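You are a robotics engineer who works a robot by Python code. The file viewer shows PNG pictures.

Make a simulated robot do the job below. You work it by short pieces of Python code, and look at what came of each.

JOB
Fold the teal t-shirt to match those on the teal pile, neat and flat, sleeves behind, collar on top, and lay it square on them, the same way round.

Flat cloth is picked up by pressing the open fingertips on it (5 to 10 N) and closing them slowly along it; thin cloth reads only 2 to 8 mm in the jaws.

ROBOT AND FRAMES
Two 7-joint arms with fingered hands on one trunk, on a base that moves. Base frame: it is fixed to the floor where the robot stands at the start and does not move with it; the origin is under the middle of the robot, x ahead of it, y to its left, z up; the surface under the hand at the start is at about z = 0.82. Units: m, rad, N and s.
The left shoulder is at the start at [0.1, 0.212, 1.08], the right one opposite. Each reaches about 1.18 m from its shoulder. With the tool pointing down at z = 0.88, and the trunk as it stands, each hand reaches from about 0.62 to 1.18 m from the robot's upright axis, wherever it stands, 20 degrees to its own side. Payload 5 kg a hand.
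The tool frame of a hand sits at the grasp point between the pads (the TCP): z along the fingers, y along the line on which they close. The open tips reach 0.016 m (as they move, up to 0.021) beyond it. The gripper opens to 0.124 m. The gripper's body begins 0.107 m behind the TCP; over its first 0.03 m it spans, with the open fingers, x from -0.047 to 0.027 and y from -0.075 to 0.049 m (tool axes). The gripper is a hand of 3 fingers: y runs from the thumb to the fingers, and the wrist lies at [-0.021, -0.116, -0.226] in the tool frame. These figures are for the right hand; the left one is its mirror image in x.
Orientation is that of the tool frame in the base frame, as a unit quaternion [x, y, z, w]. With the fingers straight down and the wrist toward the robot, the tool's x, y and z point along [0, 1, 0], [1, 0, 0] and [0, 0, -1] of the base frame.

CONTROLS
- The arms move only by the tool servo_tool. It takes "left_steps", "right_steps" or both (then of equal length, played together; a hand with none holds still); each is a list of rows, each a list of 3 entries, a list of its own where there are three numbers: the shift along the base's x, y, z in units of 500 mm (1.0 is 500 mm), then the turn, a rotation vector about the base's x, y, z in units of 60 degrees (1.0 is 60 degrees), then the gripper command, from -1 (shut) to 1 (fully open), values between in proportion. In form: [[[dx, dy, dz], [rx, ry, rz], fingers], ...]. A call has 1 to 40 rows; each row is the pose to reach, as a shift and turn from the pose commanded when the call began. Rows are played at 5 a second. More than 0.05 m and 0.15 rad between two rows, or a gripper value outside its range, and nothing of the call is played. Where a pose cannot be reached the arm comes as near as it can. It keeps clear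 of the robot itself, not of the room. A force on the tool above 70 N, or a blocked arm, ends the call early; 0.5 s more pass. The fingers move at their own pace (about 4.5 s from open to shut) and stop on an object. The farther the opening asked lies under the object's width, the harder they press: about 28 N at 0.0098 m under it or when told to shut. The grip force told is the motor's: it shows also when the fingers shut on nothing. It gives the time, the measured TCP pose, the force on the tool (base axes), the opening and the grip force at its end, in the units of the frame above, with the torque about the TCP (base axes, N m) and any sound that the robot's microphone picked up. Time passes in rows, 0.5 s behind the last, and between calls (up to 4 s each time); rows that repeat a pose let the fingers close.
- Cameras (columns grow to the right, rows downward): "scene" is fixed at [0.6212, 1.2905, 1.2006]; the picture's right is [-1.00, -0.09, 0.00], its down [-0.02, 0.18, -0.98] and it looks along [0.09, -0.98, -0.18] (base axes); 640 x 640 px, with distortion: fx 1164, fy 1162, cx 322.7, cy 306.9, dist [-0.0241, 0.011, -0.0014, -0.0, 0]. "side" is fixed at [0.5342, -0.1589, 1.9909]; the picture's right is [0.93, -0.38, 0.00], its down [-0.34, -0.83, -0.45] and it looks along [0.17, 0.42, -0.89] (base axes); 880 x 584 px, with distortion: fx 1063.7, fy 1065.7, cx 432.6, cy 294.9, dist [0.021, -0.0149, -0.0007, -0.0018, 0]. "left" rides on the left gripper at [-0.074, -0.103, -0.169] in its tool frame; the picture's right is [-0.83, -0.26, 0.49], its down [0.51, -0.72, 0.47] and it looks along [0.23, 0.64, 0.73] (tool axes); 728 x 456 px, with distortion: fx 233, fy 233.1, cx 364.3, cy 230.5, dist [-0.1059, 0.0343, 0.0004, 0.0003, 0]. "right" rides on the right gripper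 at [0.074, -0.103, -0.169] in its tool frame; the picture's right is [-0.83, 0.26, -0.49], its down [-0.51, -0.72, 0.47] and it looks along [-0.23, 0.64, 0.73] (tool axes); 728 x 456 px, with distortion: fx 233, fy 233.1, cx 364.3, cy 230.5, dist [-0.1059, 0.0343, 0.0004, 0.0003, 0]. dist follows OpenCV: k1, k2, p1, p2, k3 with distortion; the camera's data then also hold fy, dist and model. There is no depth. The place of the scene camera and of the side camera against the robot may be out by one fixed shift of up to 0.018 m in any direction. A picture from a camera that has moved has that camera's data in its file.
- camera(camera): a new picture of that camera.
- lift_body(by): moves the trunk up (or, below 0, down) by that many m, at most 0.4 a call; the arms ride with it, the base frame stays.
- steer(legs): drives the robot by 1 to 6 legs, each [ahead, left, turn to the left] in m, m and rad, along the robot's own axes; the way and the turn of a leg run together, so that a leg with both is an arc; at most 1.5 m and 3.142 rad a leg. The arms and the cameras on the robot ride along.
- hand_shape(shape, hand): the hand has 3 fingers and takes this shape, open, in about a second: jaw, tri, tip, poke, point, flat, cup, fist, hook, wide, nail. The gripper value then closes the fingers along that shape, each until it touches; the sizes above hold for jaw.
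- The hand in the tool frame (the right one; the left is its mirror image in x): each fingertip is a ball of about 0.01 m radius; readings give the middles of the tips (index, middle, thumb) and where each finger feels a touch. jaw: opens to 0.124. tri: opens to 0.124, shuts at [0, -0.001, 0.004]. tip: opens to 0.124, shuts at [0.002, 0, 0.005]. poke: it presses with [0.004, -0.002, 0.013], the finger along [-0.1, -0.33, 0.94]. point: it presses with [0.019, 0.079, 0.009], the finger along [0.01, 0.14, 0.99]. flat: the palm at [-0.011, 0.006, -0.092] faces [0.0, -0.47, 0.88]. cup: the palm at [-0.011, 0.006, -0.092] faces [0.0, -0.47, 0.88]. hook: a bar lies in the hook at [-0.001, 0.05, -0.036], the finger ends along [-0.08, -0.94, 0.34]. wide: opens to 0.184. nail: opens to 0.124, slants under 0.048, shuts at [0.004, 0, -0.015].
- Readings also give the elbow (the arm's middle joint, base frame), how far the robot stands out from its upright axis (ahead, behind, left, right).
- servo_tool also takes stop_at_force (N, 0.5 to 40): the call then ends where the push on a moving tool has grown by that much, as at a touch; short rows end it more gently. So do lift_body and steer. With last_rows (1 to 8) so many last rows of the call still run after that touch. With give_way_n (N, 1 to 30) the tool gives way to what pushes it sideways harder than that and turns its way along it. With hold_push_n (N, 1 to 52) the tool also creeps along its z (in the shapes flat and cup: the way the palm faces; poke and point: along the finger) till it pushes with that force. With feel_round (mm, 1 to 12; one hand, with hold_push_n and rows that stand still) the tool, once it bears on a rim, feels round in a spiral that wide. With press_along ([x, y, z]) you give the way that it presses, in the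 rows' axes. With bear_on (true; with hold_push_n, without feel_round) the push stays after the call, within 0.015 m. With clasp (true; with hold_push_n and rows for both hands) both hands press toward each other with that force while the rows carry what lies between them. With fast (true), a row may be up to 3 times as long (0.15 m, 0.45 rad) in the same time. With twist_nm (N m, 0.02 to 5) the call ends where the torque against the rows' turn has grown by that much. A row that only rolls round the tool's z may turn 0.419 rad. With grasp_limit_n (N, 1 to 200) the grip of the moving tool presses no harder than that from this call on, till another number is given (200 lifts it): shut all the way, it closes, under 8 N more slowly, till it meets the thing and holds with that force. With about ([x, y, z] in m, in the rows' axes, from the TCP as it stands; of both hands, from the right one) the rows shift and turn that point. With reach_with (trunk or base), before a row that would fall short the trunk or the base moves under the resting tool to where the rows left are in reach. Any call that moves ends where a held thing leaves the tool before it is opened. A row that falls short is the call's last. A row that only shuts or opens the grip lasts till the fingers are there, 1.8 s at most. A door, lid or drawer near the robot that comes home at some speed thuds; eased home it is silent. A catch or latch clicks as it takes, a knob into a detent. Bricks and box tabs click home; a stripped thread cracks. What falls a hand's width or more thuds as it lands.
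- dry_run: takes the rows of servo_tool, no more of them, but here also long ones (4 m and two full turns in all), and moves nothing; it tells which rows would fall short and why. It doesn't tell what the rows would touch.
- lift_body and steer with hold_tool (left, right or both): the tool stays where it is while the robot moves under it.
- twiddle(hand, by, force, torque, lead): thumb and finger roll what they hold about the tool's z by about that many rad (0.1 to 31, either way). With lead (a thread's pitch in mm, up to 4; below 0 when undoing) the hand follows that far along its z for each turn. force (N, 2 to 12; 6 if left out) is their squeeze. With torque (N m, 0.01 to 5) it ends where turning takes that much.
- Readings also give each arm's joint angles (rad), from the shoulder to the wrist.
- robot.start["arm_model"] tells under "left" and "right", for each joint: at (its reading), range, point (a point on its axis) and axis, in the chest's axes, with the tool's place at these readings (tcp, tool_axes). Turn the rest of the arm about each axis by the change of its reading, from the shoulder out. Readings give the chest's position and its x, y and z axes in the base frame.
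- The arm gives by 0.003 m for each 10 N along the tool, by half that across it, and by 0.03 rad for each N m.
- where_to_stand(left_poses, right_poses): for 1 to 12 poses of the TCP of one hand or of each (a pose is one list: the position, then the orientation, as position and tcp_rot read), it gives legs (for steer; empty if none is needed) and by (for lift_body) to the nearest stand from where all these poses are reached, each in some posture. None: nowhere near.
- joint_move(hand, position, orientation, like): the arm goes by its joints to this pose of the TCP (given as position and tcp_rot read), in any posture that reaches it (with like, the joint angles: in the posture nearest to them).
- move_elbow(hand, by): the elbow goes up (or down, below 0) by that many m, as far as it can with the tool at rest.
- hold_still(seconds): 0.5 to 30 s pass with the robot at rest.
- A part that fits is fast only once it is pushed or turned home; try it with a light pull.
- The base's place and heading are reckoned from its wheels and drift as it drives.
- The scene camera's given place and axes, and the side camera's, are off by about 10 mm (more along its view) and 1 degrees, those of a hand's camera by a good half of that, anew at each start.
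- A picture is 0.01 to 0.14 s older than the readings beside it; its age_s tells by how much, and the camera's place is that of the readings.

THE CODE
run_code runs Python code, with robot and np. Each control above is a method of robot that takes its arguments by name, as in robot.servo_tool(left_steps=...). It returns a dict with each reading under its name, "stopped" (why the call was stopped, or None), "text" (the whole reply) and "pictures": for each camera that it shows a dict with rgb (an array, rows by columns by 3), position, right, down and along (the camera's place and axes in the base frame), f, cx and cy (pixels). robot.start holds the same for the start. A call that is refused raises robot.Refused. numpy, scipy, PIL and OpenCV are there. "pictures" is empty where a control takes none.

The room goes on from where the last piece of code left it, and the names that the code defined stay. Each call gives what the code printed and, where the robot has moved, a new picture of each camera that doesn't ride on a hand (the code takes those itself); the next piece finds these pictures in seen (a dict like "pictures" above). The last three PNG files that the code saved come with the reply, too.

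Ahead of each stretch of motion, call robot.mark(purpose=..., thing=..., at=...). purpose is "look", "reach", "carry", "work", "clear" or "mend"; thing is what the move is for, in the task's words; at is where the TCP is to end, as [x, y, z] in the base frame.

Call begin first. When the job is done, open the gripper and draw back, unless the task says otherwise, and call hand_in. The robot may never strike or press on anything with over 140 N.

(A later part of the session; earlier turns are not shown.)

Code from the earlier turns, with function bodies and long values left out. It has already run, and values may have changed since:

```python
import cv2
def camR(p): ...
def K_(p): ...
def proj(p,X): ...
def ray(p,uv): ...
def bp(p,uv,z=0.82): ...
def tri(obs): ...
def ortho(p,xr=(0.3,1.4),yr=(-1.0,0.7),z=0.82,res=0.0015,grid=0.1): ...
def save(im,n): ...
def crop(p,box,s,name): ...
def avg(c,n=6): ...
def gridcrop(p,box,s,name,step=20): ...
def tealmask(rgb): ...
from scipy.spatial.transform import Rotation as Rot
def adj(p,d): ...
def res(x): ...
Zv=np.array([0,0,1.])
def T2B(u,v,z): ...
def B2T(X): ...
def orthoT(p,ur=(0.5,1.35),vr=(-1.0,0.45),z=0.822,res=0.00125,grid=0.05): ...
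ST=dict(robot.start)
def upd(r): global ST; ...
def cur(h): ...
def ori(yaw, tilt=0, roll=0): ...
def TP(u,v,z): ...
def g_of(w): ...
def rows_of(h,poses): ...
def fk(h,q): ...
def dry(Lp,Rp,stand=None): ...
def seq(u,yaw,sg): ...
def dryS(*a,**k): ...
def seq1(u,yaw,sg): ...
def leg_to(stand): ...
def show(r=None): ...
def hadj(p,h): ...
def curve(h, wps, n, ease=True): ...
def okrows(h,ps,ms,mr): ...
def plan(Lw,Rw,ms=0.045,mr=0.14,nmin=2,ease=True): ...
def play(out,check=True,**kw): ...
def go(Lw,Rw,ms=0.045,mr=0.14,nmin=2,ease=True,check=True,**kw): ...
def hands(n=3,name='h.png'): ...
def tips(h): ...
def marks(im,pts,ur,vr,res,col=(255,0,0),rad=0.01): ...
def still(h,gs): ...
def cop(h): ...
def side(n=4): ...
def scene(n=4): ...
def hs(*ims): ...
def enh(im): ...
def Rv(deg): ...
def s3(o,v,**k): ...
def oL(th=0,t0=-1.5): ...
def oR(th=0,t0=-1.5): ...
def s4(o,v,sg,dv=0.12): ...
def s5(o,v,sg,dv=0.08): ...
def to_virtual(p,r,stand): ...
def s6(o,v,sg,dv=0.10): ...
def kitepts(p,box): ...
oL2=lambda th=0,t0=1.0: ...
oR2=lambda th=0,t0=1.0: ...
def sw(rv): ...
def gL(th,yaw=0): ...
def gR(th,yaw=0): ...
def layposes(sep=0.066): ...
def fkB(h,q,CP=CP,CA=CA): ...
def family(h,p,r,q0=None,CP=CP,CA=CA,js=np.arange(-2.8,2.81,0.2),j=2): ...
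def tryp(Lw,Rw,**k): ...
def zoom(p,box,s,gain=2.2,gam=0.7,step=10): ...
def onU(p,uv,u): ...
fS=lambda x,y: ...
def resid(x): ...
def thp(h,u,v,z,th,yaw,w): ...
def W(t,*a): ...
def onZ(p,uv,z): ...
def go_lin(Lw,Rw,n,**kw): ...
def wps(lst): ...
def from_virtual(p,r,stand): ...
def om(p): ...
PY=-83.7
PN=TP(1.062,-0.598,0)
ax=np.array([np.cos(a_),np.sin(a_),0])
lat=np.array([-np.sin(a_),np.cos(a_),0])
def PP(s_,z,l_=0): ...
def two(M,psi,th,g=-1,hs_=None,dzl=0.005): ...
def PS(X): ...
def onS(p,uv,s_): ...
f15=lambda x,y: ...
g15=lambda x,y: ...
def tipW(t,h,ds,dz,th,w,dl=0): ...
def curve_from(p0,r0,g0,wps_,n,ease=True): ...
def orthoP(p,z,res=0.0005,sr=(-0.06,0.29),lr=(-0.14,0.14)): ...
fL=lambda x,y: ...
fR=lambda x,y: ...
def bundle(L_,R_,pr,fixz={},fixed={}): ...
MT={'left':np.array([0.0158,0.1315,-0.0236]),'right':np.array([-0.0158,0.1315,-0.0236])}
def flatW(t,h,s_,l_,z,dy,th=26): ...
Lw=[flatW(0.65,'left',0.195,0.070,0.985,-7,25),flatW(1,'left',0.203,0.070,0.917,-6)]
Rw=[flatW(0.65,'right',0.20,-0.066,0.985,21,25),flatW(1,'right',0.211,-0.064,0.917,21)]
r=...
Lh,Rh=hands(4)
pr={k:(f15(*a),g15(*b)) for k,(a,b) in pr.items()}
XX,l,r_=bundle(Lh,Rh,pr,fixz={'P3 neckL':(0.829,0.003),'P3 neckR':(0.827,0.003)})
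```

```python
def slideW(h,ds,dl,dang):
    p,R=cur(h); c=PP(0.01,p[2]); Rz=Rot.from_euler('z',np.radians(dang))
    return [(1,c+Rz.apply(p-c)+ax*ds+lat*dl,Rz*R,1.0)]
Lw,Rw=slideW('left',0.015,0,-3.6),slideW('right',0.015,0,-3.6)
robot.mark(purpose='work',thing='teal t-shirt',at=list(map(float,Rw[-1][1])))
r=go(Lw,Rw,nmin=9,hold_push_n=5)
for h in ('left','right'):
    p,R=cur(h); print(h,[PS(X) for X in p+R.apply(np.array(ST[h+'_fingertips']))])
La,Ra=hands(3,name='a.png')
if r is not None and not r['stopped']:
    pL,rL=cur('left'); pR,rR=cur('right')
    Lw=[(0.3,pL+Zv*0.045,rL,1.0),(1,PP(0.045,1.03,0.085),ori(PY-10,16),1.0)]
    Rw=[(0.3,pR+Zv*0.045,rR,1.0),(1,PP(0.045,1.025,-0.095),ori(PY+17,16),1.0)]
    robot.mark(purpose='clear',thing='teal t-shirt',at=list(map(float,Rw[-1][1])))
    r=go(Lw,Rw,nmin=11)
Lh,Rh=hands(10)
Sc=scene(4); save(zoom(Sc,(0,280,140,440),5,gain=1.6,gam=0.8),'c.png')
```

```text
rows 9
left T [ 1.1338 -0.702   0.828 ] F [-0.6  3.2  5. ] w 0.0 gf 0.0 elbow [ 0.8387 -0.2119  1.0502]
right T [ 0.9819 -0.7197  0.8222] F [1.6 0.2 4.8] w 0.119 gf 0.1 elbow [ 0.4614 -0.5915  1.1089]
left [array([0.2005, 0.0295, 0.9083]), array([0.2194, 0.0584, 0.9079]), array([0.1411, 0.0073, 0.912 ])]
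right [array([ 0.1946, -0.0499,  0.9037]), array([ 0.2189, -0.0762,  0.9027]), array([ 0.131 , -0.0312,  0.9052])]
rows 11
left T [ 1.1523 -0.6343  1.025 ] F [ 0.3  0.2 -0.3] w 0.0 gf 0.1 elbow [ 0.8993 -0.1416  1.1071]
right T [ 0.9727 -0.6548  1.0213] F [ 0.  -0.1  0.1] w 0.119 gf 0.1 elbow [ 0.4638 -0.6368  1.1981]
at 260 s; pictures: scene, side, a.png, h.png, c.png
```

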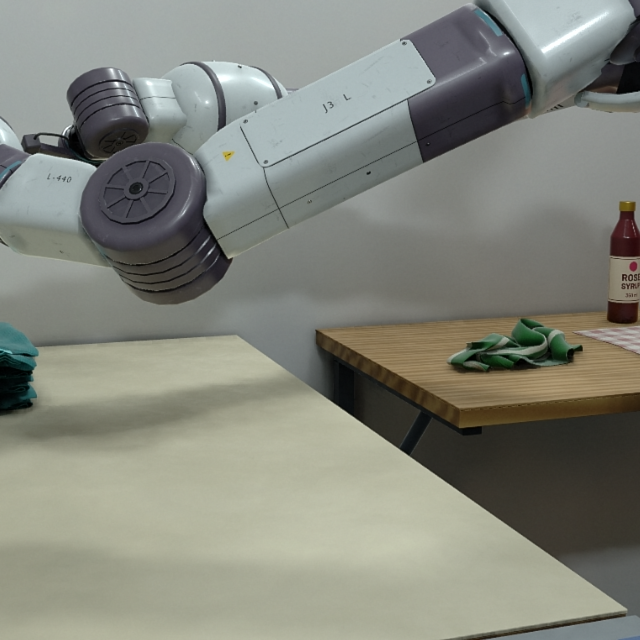

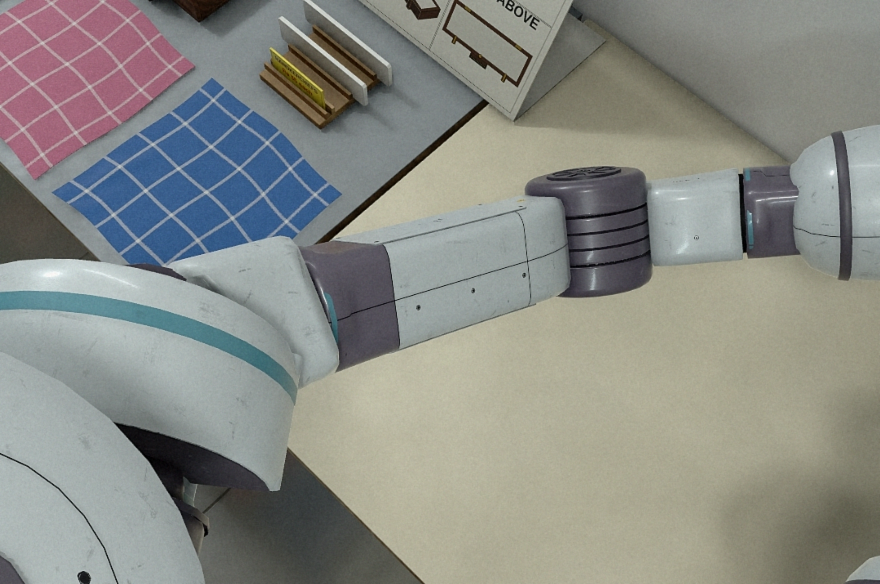

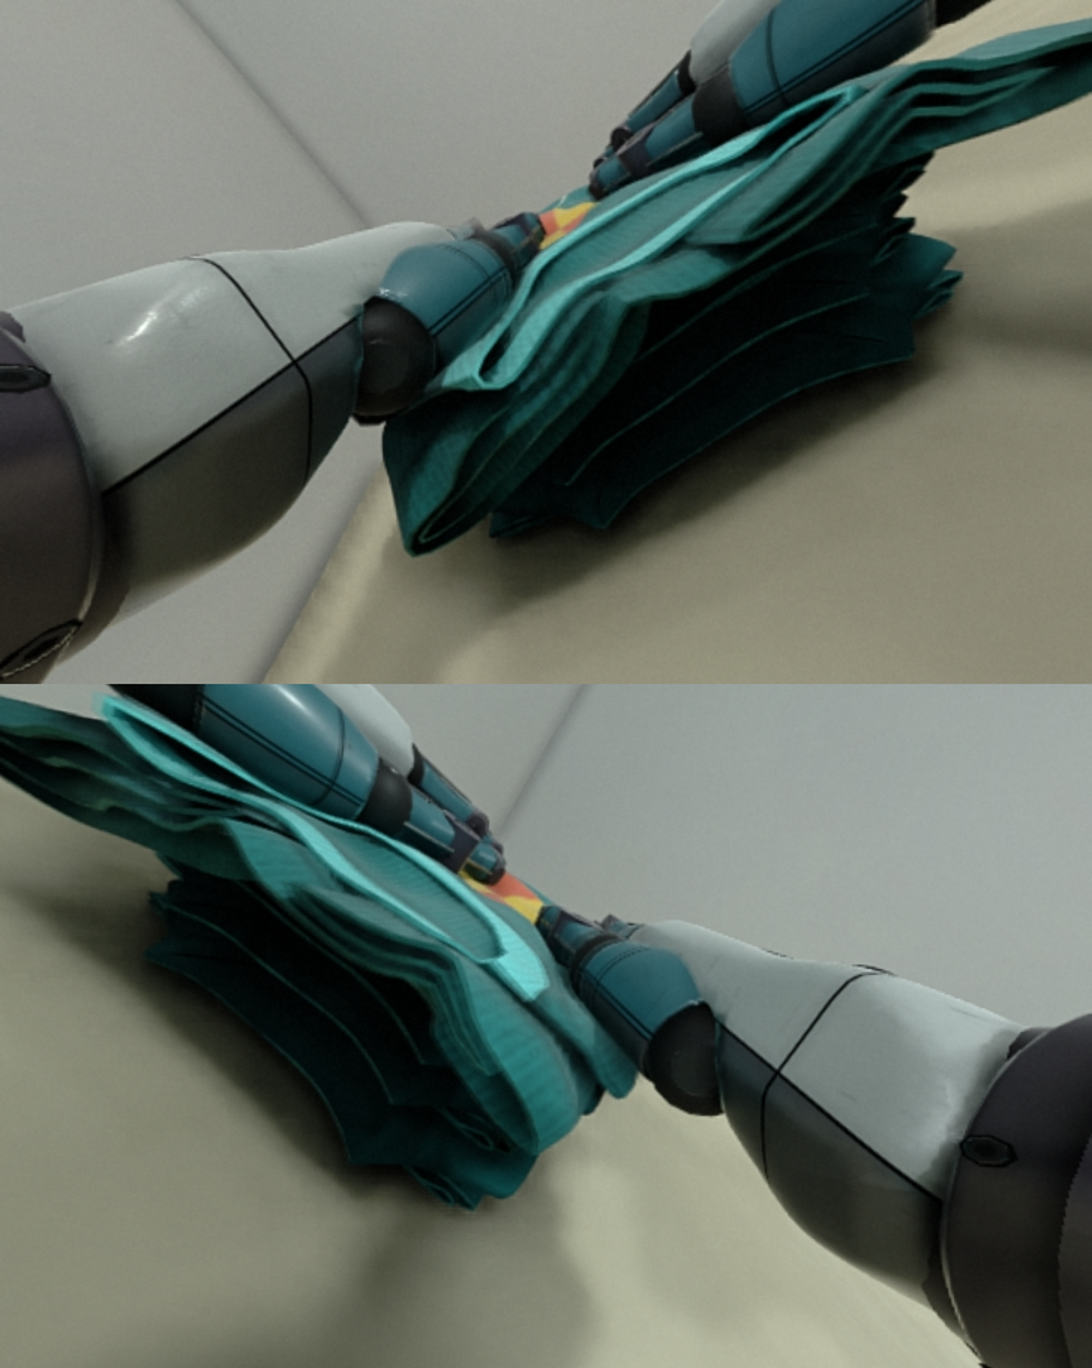

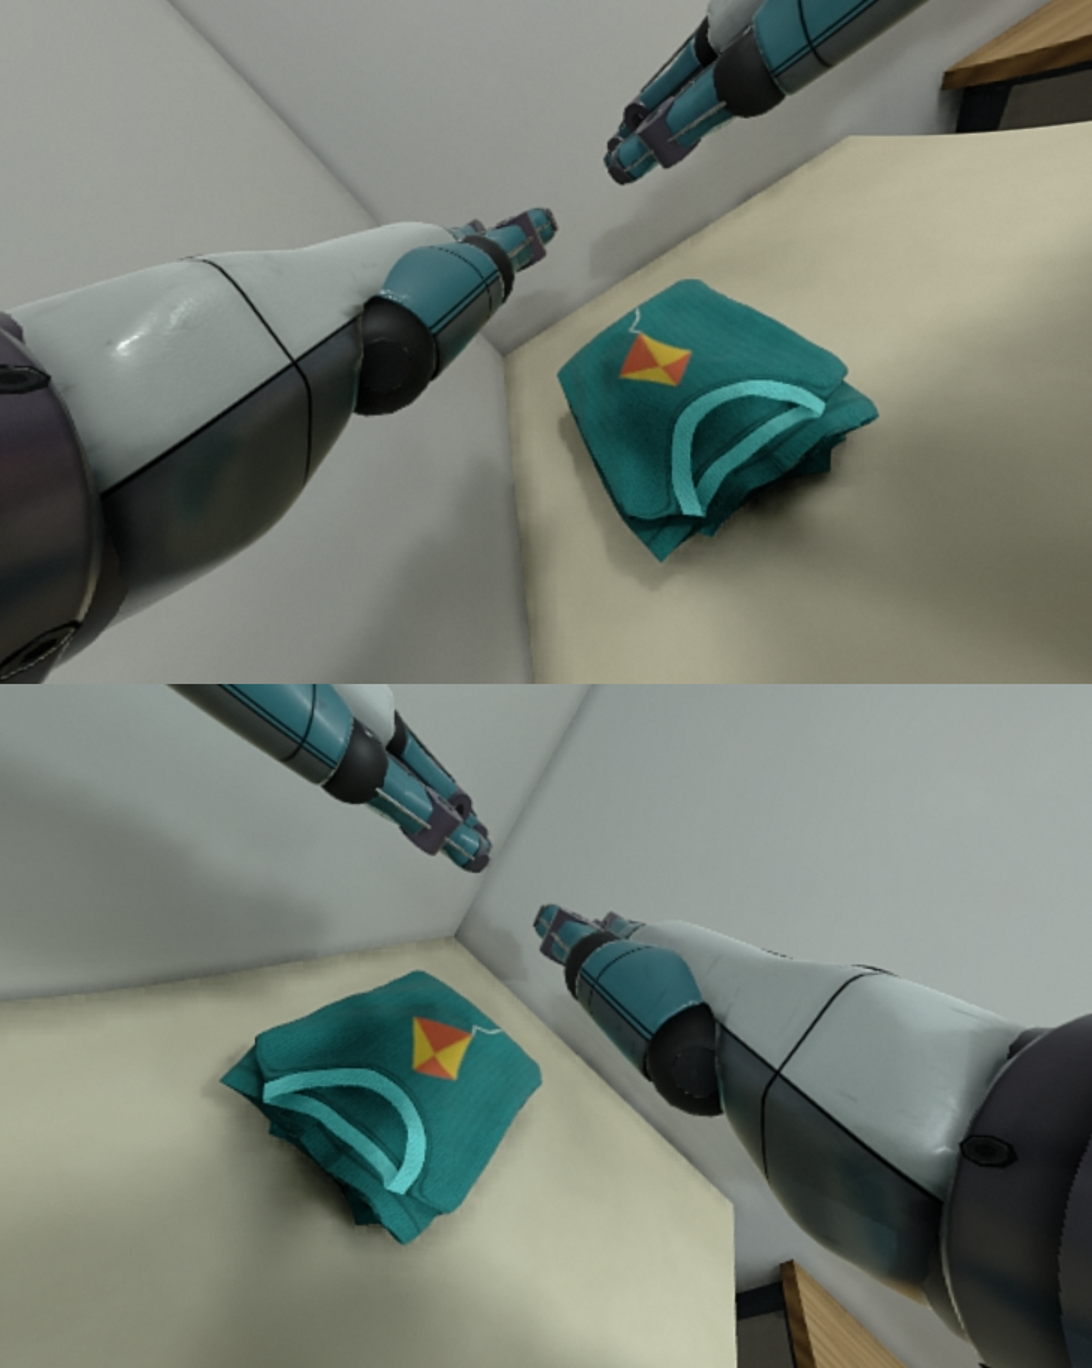

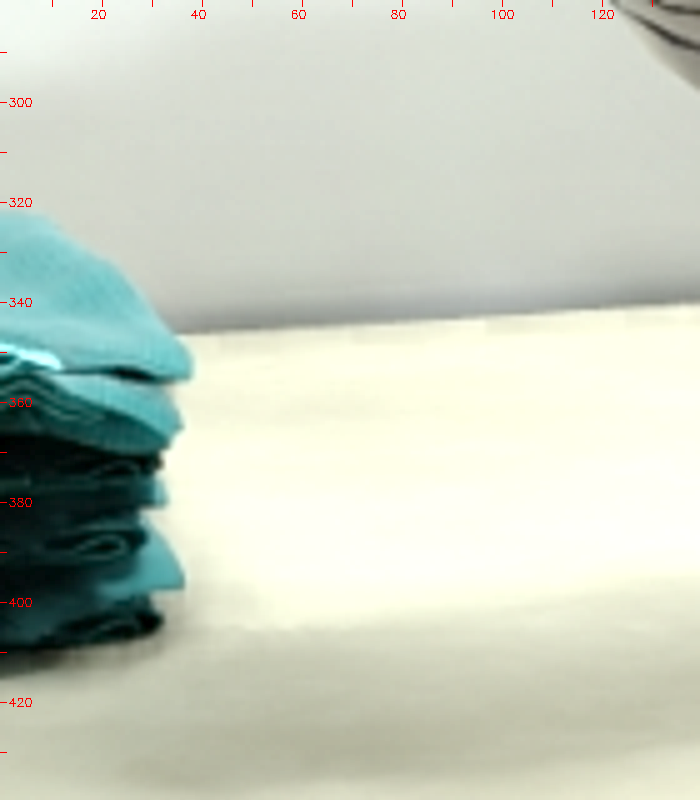

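```python
bL=(360,170,600,390); bR=(135,175,375,385)
save(zoom(Lh,bL,5,gain=2.0,gam=0.7),'a.png'); save(zoom(Rh,bR,5,gain=2.0,gam=0.7),'b.png')
save(np.hstack([orthoP(Lh,0.9),orthoP(Rh,0.9)]),'c.png')
print(PS(Lh['position']),PS(Rh['position']))
```

```text
[-0.1105  0.0439  1.1558] [-0.111  -0.0665  1.1561]
at 260 s; pictures: a.png, b.png, c.png
```

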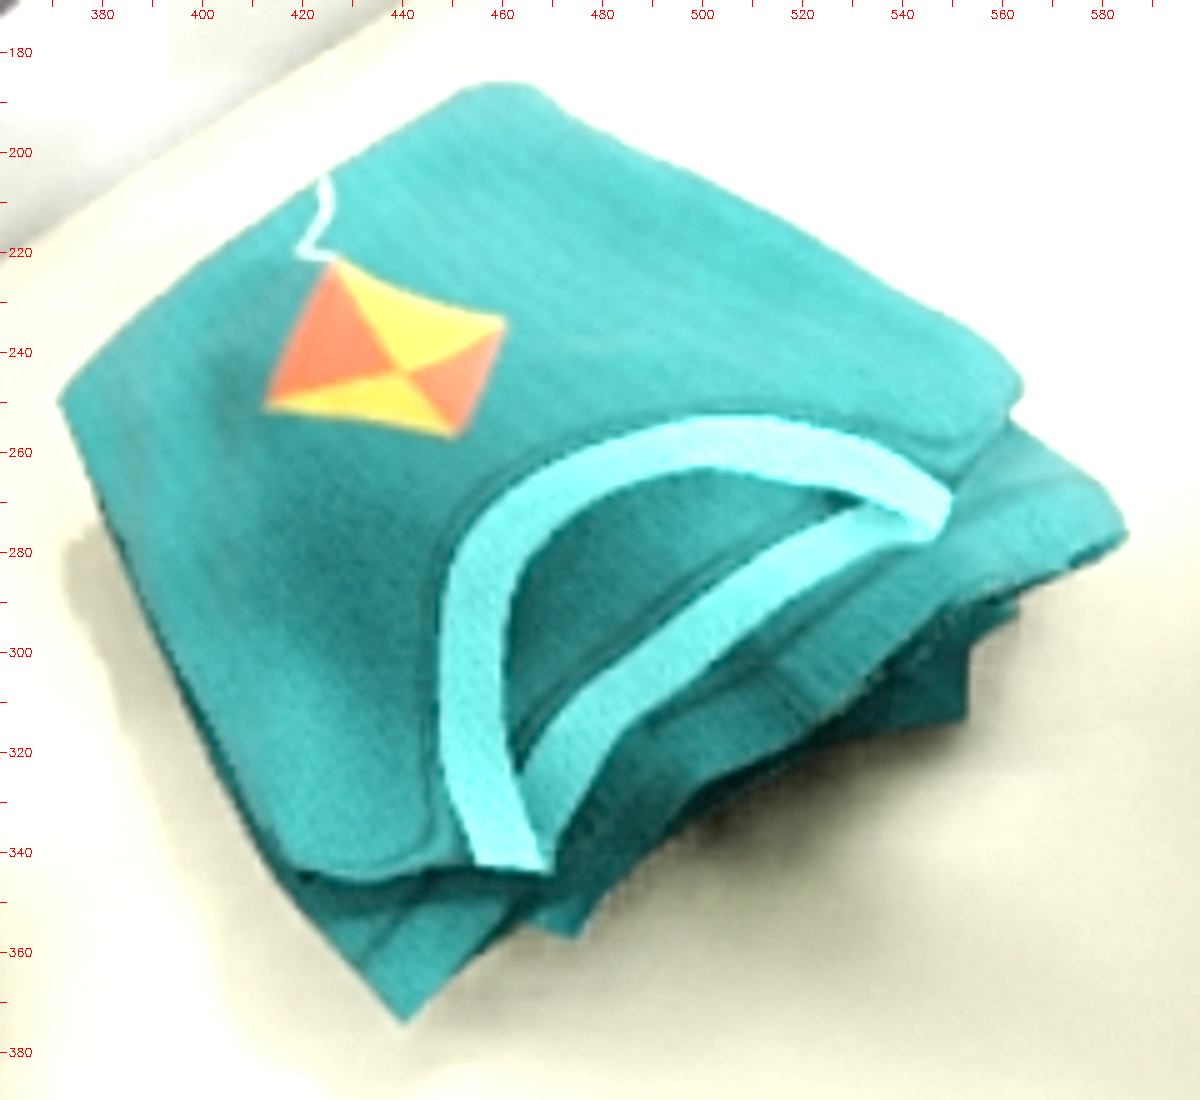

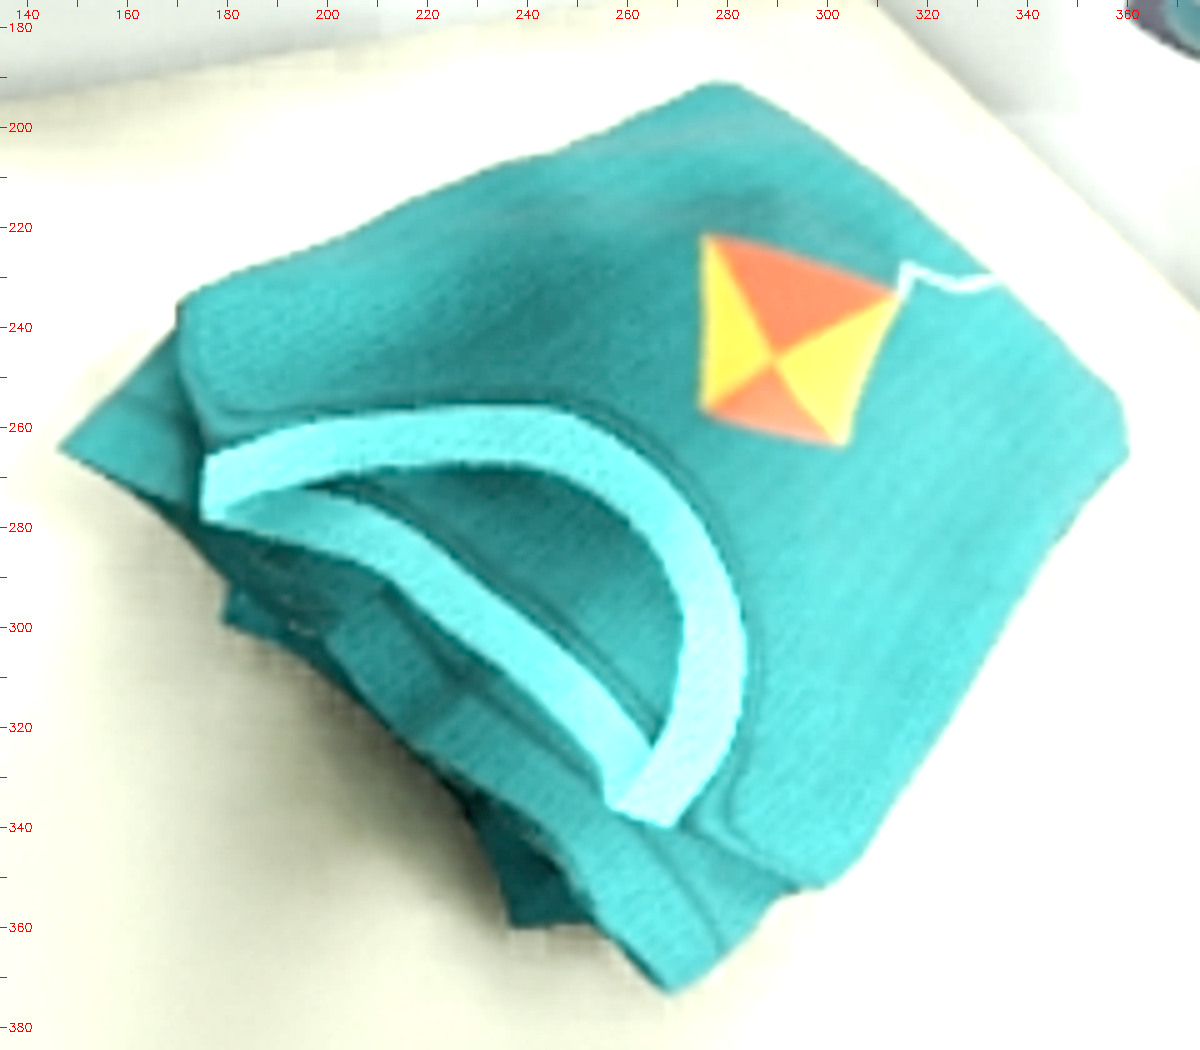

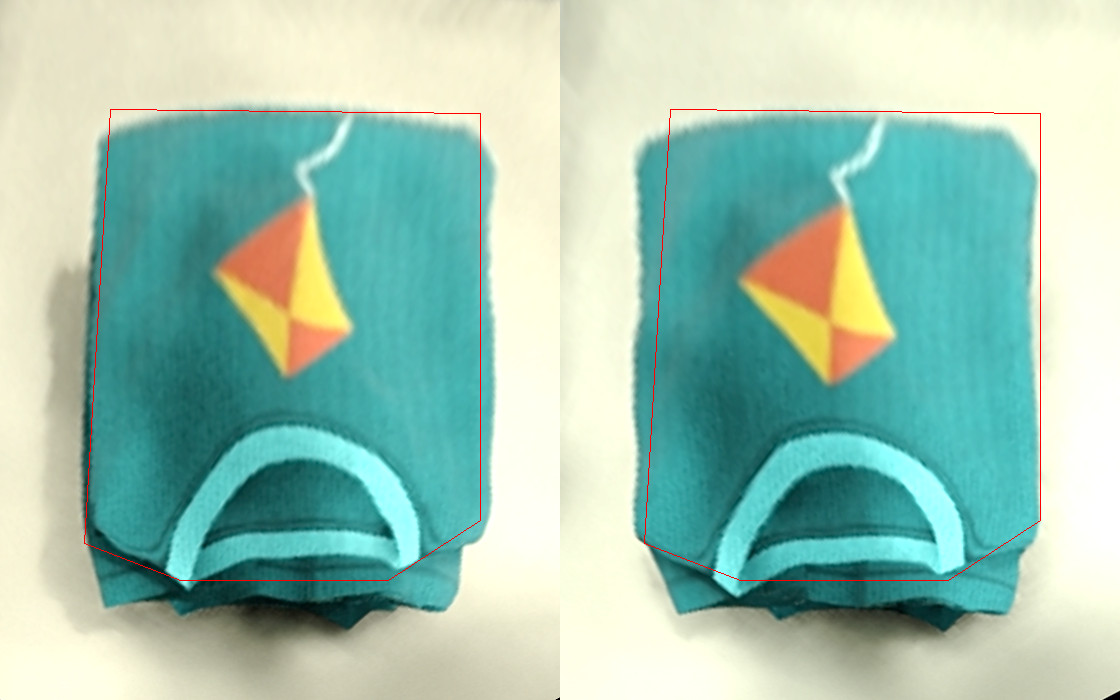

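```python
fL=lambda x,y:(bL[0]+x/5-0.5,bL[1]+y/5-0.5); fR=lambda x,y:(bR[0]+x/5-0.5,bR[1]+y/5-0.5)
pr={'farL':(fL(58,400),fR(722,82)),'farR':(fL(520,82),fR(1122,410)),'kTip':(fL(335,259),fR(901,294)),'kL':(fL(264,408),fR(703,233)),'kR':(fL(508,319),fR(848,446)),'kTop':(fL(457,438),fR(701,408)),'kC':(fL(401,371),fR(774,358)),'kink':(fL(301,252),fR(907,266)),'tail':(fL(332,208),fR(958,287)),
'neckL':(fL(553,874),fR(202,520)),'collL':(fL(477,862),fR(205,458)),'neckR':(fL(935,541),fR(610,808)),'collR':(fL(952,498),fR(670,828)),
'shL':(fL(285,860),fR(178,305)),'shR':(fL(1022,385),fR(835,885)),'hemL':(fL(405,1023),fR(58,447)),'hemR':(fL(1130,535),fR(670,995)),
'P3 neckL':(fL(575,940),fR(222,622)),'P3 neckR':(fL(967,720),fR(510,928)),
'T1':(f15(504,357),g15(455,936)),'T2':(f15(850,136),g15(733,1204))}
XX2,l,r_=bundle(Lh,Rh,pr,fixz={'T1':(0.822,0.002),'T2':(0.822,0.002),'P3 neckL':(0.829,0.003),'P3 neckR':(0.827,0.003)})
for k,X in XX2.items(): print(k,PS(X), B2T(X) if k[0]=='T' else '')
for nm,c,f_,qs in (('L',l,fL,((100,360),(200,268),(320,178),(420,115),(470,86))),('R',r_,fR,((760,95),(880,175),(1000,280),(1100,375),(1128,455)))):
    print(nm,[PS(bp(c,f_(*q),0.9)[0]) for q in qs])
```

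```text
cost 7.286170604807491 [ 0.002   0.0038 -0.0029 -0.006  -0.0034  0.0047 -0.002  -0.0038  0.0015  0.0068 -0.0004 -0.007 ]
farL [0.2163 0.0949 0.9004] 
farR [ 0.1885 -0.0897  0.9199] 
kTip [ 0.1847 -0.0091  0.9051] 
kL [0.1344 0.0394 0.9175] 
kR [ 0.126  -0.0326  0.8977] 
kTop [0.0995 0.0026 0.9004] 
kC [0.1301 0.0009 0.9018] 
kink [ 0.1976 -0.0029  0.9054] 
tail [ 0.2032 -0.0205  0.9082] 
neckL [-0.0056  0.0499  0.8979] 
collL [0.0037 0.0614 0.8995] 
neckR [ 0.004  -0.0534  0.9007] 
collR [ 0.0116 -0.0655  0.8951] 
shL [0.0236 0.0965 0.904 ] 
shR [ 0.03   -0.1035  0.883 ] 
hemL [-0.0031  0.0963  0.8692] 
hemR [-0.0076 -0.0882  0.8782] 
P3 neckL [0.0075 0.0555 0.8282] 
P3 neckR [-0.0013 -0.0507  0.8289] 
T1 [0.4667 0.1855 0.8219] [ 1.2976 -1.0415  0.8219]
T2 [ 0.3711 -0.5149  0.8219] [ 0.5909 -1.0234  0.8219]
L [array([0.2223, 0.0747, 0.9   ]), array([0.2316, 0.026 , 0.9   ]), array([ 0.2326, -0.0283,  0.9   ]), array([ 0.2275, -0.0696,  0.9   ]), array([ 0.2237, -0.0892,  0.9   ])]
R [array([0.2246, 0.0836, 0.9   ]), array([0.2343, 0.0322, 0.9   ]), array([ 0.2321, -0.0271,  0.9   ]), array([ 0.2267, -0.0774,  0.9   ]), array([ 0.202 , -0.1021,  0.9   ])]
at 260 s; pictures: none, as the robot has not moved
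```

```python
L2=hadj(avg('left',30),'left'); R2=hadj(avg('right',30),'right')
l2=dict(l); l2['rgb']=L2['rgb']; r2=dict(r_); r2['rgb']=R2['rgb']
def heightmap(l2,r2,zs=np.arange(0.865,0.945,0.001),res=0.001):
    ss=np.arange(0.26,-0.03,-res); ls=np.arange(0.12,-0.12,-res); Lg,Sg=np.meshgrid(ls,ss)
    base=PN+Sg[...,None]*ax+Lg[...,None]*lat
    G=[np.log(c['rgb'][...,1].astype(np.float32)+c['rgb'][...,2]+c['rgb'][...,0]+3) for c in (l2,r2)]
    sc=[]
    for z in zs:
        I=[]
        for c,g_ in zip((l2,r2),G):
            uv=proj(c,base+Zv*z).astype(np.float32); a=cv2.remap(g_,uv[...,0],uv[...,1],cv2.INTER_CUBIC)
            a=cv2.GaussianBlur(a,(0,0),0.8)-cv2.GaussianBlur(a,(0,0),3.0); a=np.clip(a,-0.03,0.03); I.append(a)
        B=lambda x:cv2.GaussianBlur(x,(0,0),7)
        sc.append(B(I[0]*I[1])/np.sqrt(B(I[0]**2)*B(I[1]**2)+1e-12))
    sc=np.array(sc); return ss,ls,zs[sc.argmax(0)],sc.max(0)
ss,ls,Hm,Q=heightmap(l2,r2)
np.set_printoptions(linewidth=200)
print('l    ',np.round(ls[20:221:20],2))
for i in range(30,271,20): print('%.2f'%ss[i],' '.join('%3.0f(%1.0f)'%((Hm[i,j]-0.881)*1000,Q[i,j]*10) for j in range(20,221,20)))
col=cv2.applyColorMap(np.clip((Hm-0.875)/0.055*255,0,255).astype(np.uint8),cv2.COLORMAP_JET)[...,::-1].copy(); col[Q<0.45]=60
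o=orthoP(l2,0.905,res=0.001,sr=(-0.03,0.26),lr=(-0.12,0.12))
hh=min(o.shape[0],col.shape[0])
save(cv2.resize(np.hstack([o[:hh],col[:hh]]),None,fx=2.5,fy=2.5,interpolation=cv2.INTER_CUBIC),'a.png')
```

```text
l     [ 0.1   0.08  0.06  0.04  0.02 -0.   -0.02 -0.04 -0.06 -0.08 -0.1 ]
0.23  19(9)  19(9)  25(9)  29(9)  29(9)  31(9)  27(9)  28(9)  28(9)  25(9)  22(9)
0.21  21(9)  23(8)  28(9)  42(9)  43(9)  43(9)  23(9)  24(9)  23(9)  22(9)  20(8)
0.19  17(9) -14(3)  29(7)  57(9)  58(9)  23(9)  22(8)  18(9)  20(8)  23(6)  14(8)
0.17  10(7)  10(4)  31(7)  30(8)  30(8)  21(9)  18(9)  17(9)  18(8)  21(7)  15(8)
0.15   7(7)  12(5)  31(8)  33(9)  33(9)  21(9)  17(10)  17(9)  17(8)  -2(6)  18(7)
0.13  11(5)  11(4)  32(7)  35(9)  31(9)  20(9)  17(10)  17(10)  17(9)  21(8)  21(9)
0.11  11(5)  28(5)  17(4)  33(5)  28(8)  19(8)  15(9)  17(9)  17(9)  20(8)  21(9)
0.09  12(5)  54(3)  43(3)  27(3)  27(6)  18(9)  17(9)  18(7)  19(9)  19(8)  19(9)
0.07   8(6)  27(4)  26(3)  22(7)  24(9)  22(9)  18(9)  19(9)  19(6)  18(8)  14(8)
0.05  35(4)  37(3)  19(7)  20(9)  20(8)  33(8)  22(7)  18(9)  18(9)  18(5)  13(8)
0.03  14(7)  17(5)  18(9)  17(9)  11(9)  10(10)  12(9)  16(9)  18(9)  18(6)   8(7)
0.01  -7(7)  16(6)  18(9)  18(8)  16(9)  13(9)  13(9)  19(9)  19(8)  11(4)   1(8)
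-0.01 -12(6)  -6(6)  14(6) -15(4) -16(5)  63(7)  56(6)  25(6)  22(6)  -1(7)  -1(8)
at 260 s; pictures: a.png
```

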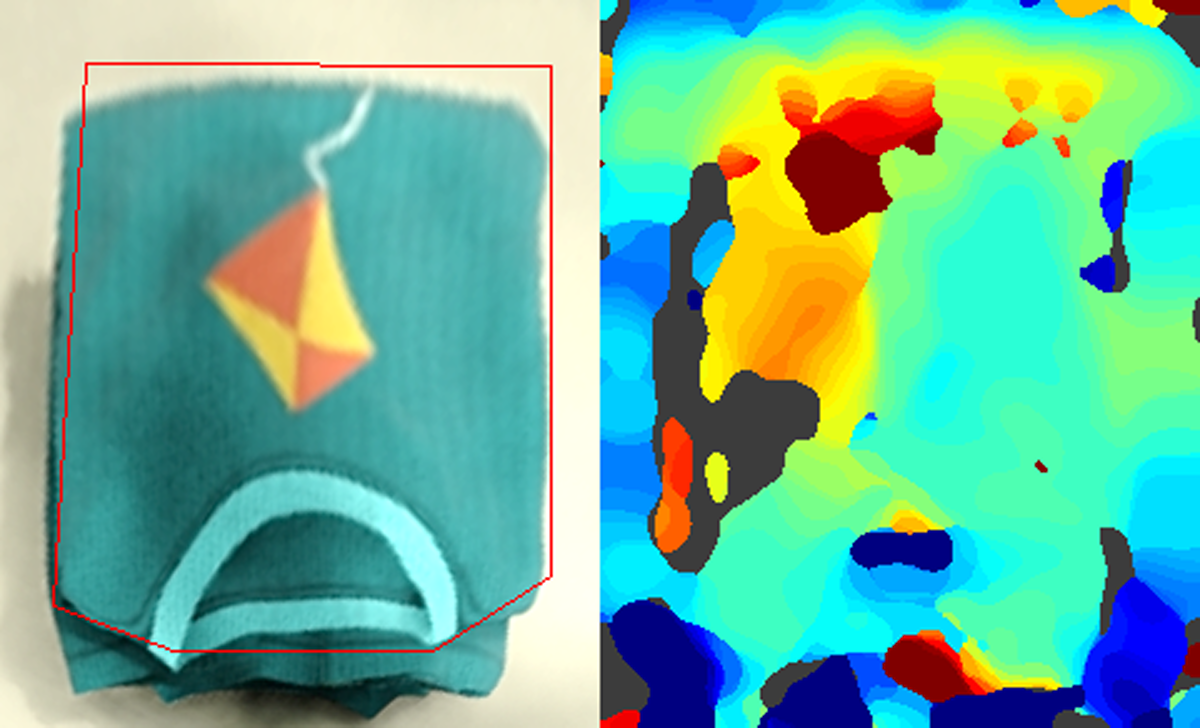

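```python
Lw=[flatW(0.65,'left',0.178,0.068,0.985,-9,22),flatW(1,'left',0.182,0.064,0.922,-9,24)]
print([PS(X) for X in Lw[-1][1]+Lw[-1][2].apply(np.array(ST['left_fingertips']))])
robot.mark(purpose='reach',thing='teal t-shirt',at=list(map(float,Lw[-1][1])))
r=go(Lw,None,nmin=10)
if r is not None and not r['stopped']:
    robot.mark(purpose='work',thing='teal t-shirt',at=list(map(float,Lw[-1][1]-Zv*0.022)))
    r=upd(robot.servo_tool(left_steps=still('left',[1]*12),hold_push_n=16)); show(r)
    p,R=cur('left'); print([PS(X) for X in p+R.apply(np.array(ST['left_fingertips']))],ST['left_torque'])
    Ra=hadj(avg('right',1),'right'); save(Ra['rgb'],'a.png')
    if not r['stopped']:
        Lw=[(0.3,p+Zv*0.05,R,1.0),(1,PP(-0.01,1.06,0.09),ori(PY-10,17),1.0)]
        pR,rR=cur('right')
        Rw=[(0.3,pR,rR,1.0),(1,PP(-0.01,1.055,-0.10),ori(PY+17,17),1.0)]
        robot.mark(purpose='clear',thing='teal t-shirt',at=list(map(float,Lw[-1][1])))
        r=go(Lw,Rw,nmin=12)
Lh,Rh=hands(20)
```

```text
[array([0.1632, 0.035 , 0.927 ]), array([0.182, 0.064, 0.926]), array([0.1019, 0.0085, 0.9321])]
rows 10
left T [ 1.1334 -0.6613  0.8518] F [ 0.3  0.6 -0.5] w 0.0 gf 0.1 elbow [ 0.847  -0.1574  1.0331]
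right T [ 0.9722 -0.6545  1.0212] F [-0.1  0.2  0.4] w 0.119 gf 0.1 elbow [ 0.4638 -0.6368  1.1981]
left T [ 1.1332 -0.6606  0.8232] F [-0.2 -3.  16. ] w 0.0 gf 0.1 elbow [ 0.8389 -0.1681  1.027 ]
right T [ 0.9704 -0.6537  1.0215] F [-0.   0.1  0.5] w 0.119 gf 0.1 elbow [ 0.4639 -0.6367  1.1972]
[array([0.1597, 0.0333, 0.9025]), array([0.1781, 0.0616, 0.9023]), array([0.0982, 0.0091, 0.9062])] [-0.98, -0.12, -0.05]
rows 12
left T [ 1.1521 -0.5756  1.05  ] F [ 0.6  0.2 -0.3] w 0.119 gf 0.0 elbow [ 0.9075 -0.085   1.1009]
right T [ 0.9634 -0.5998  1.0546] F [ 0.2 -0.3  0.2] w 0.119 gf 0.0 elbow [ 0.4725 -0.6317  1.206 ]
at 269 s; pictures: scene, side, a.png, h.png
```

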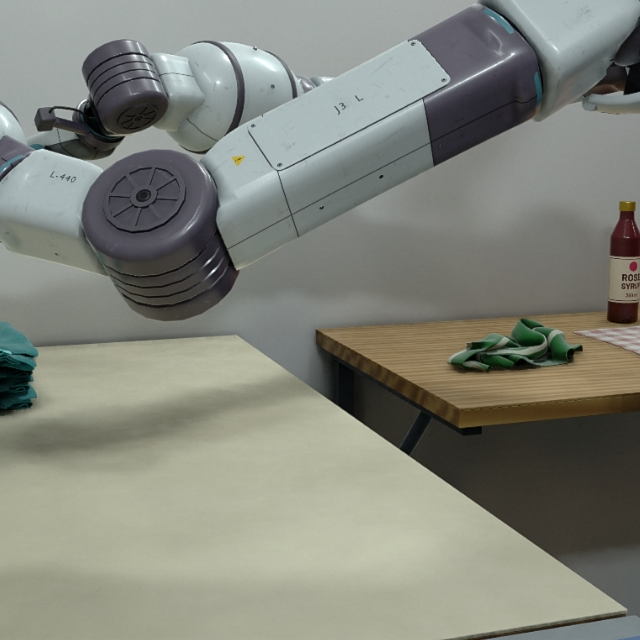

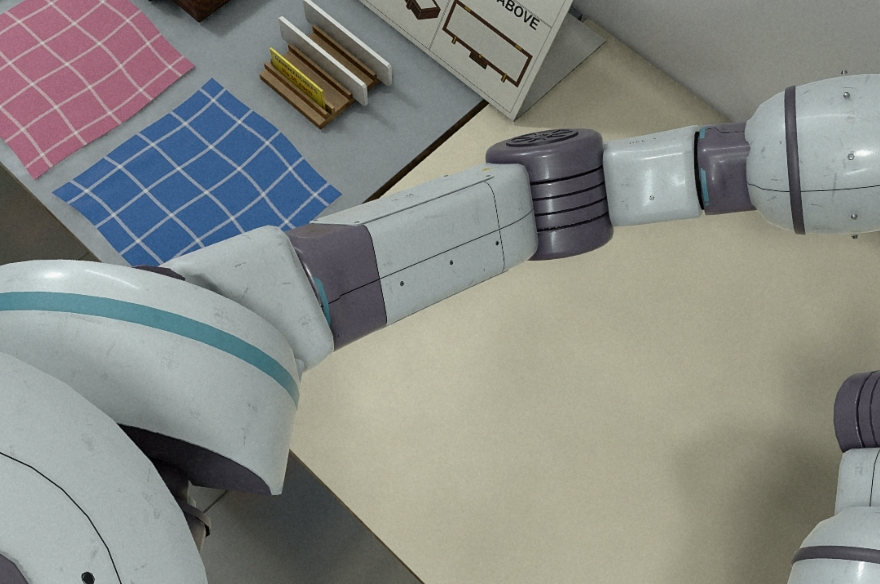

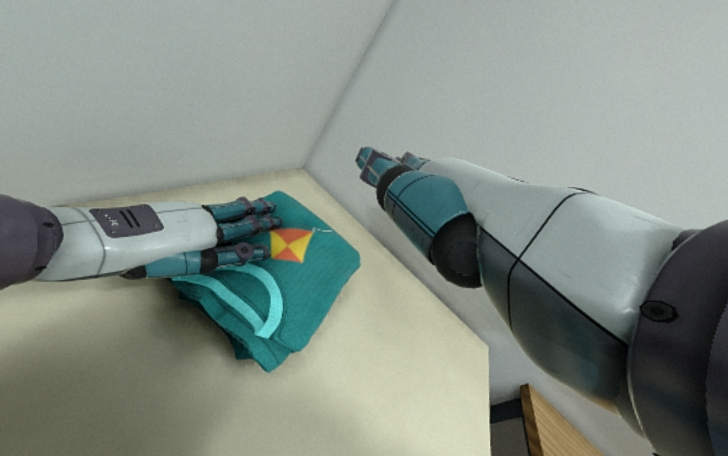

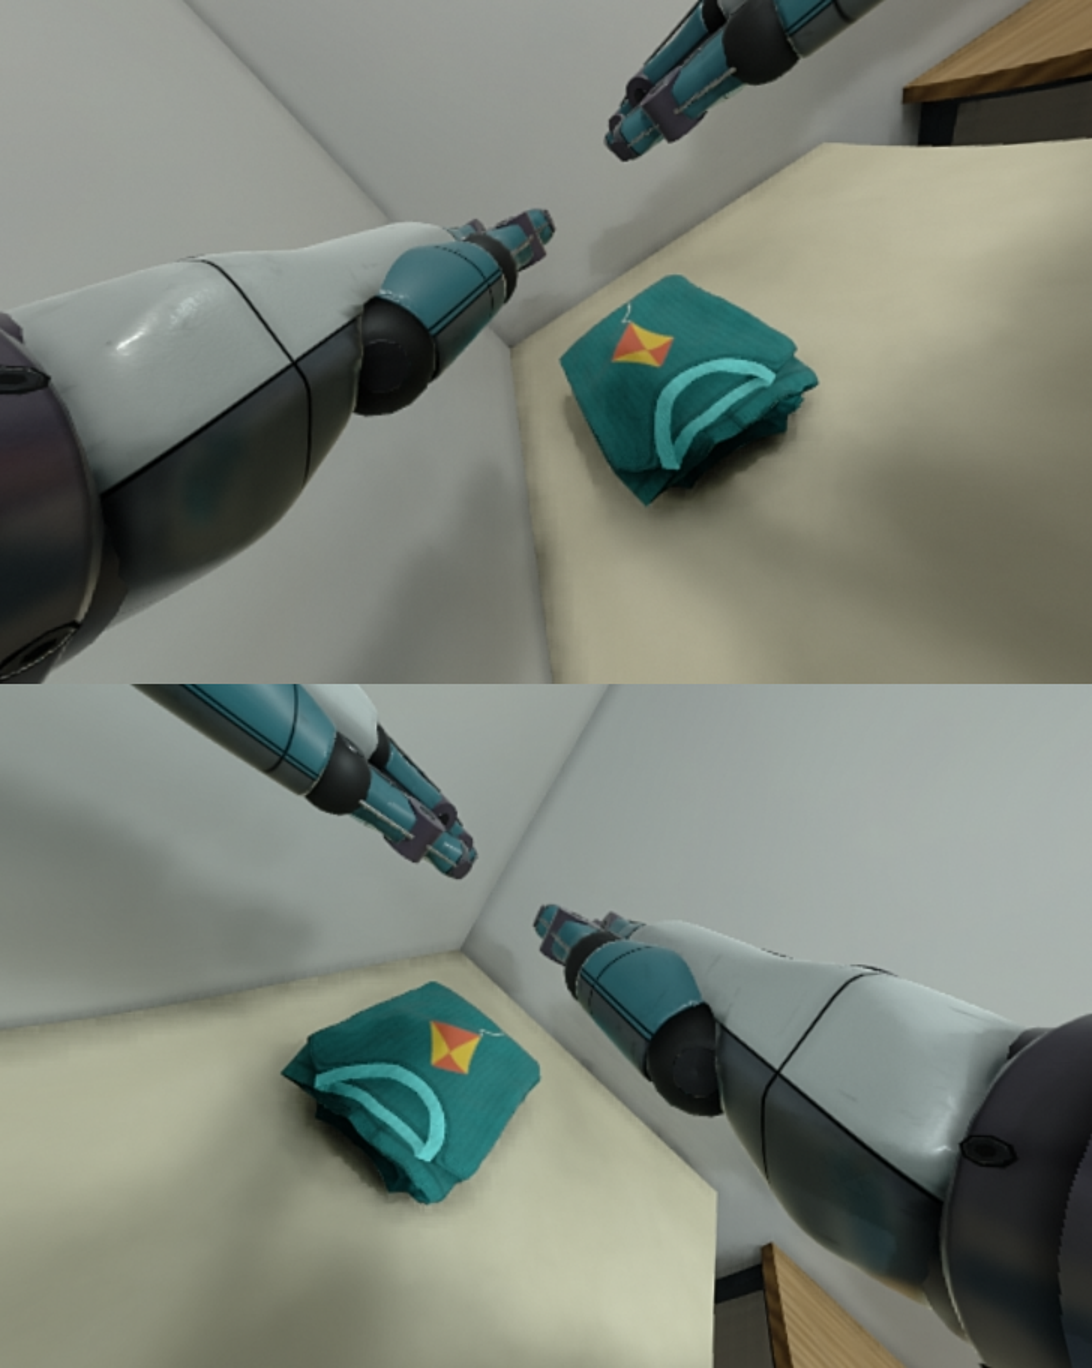

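```python
bL=(360,170,560,350); bR=(175,185,375,360)
save(zoom(Lh,bL,6,gain=2.0,gam=0.7),'a.png'); save(zoom(Rh,bR,6,gain=2.0,gam=0.7),'b.png')
```

```text
at 269 s; pictures: a.png, b.png
```

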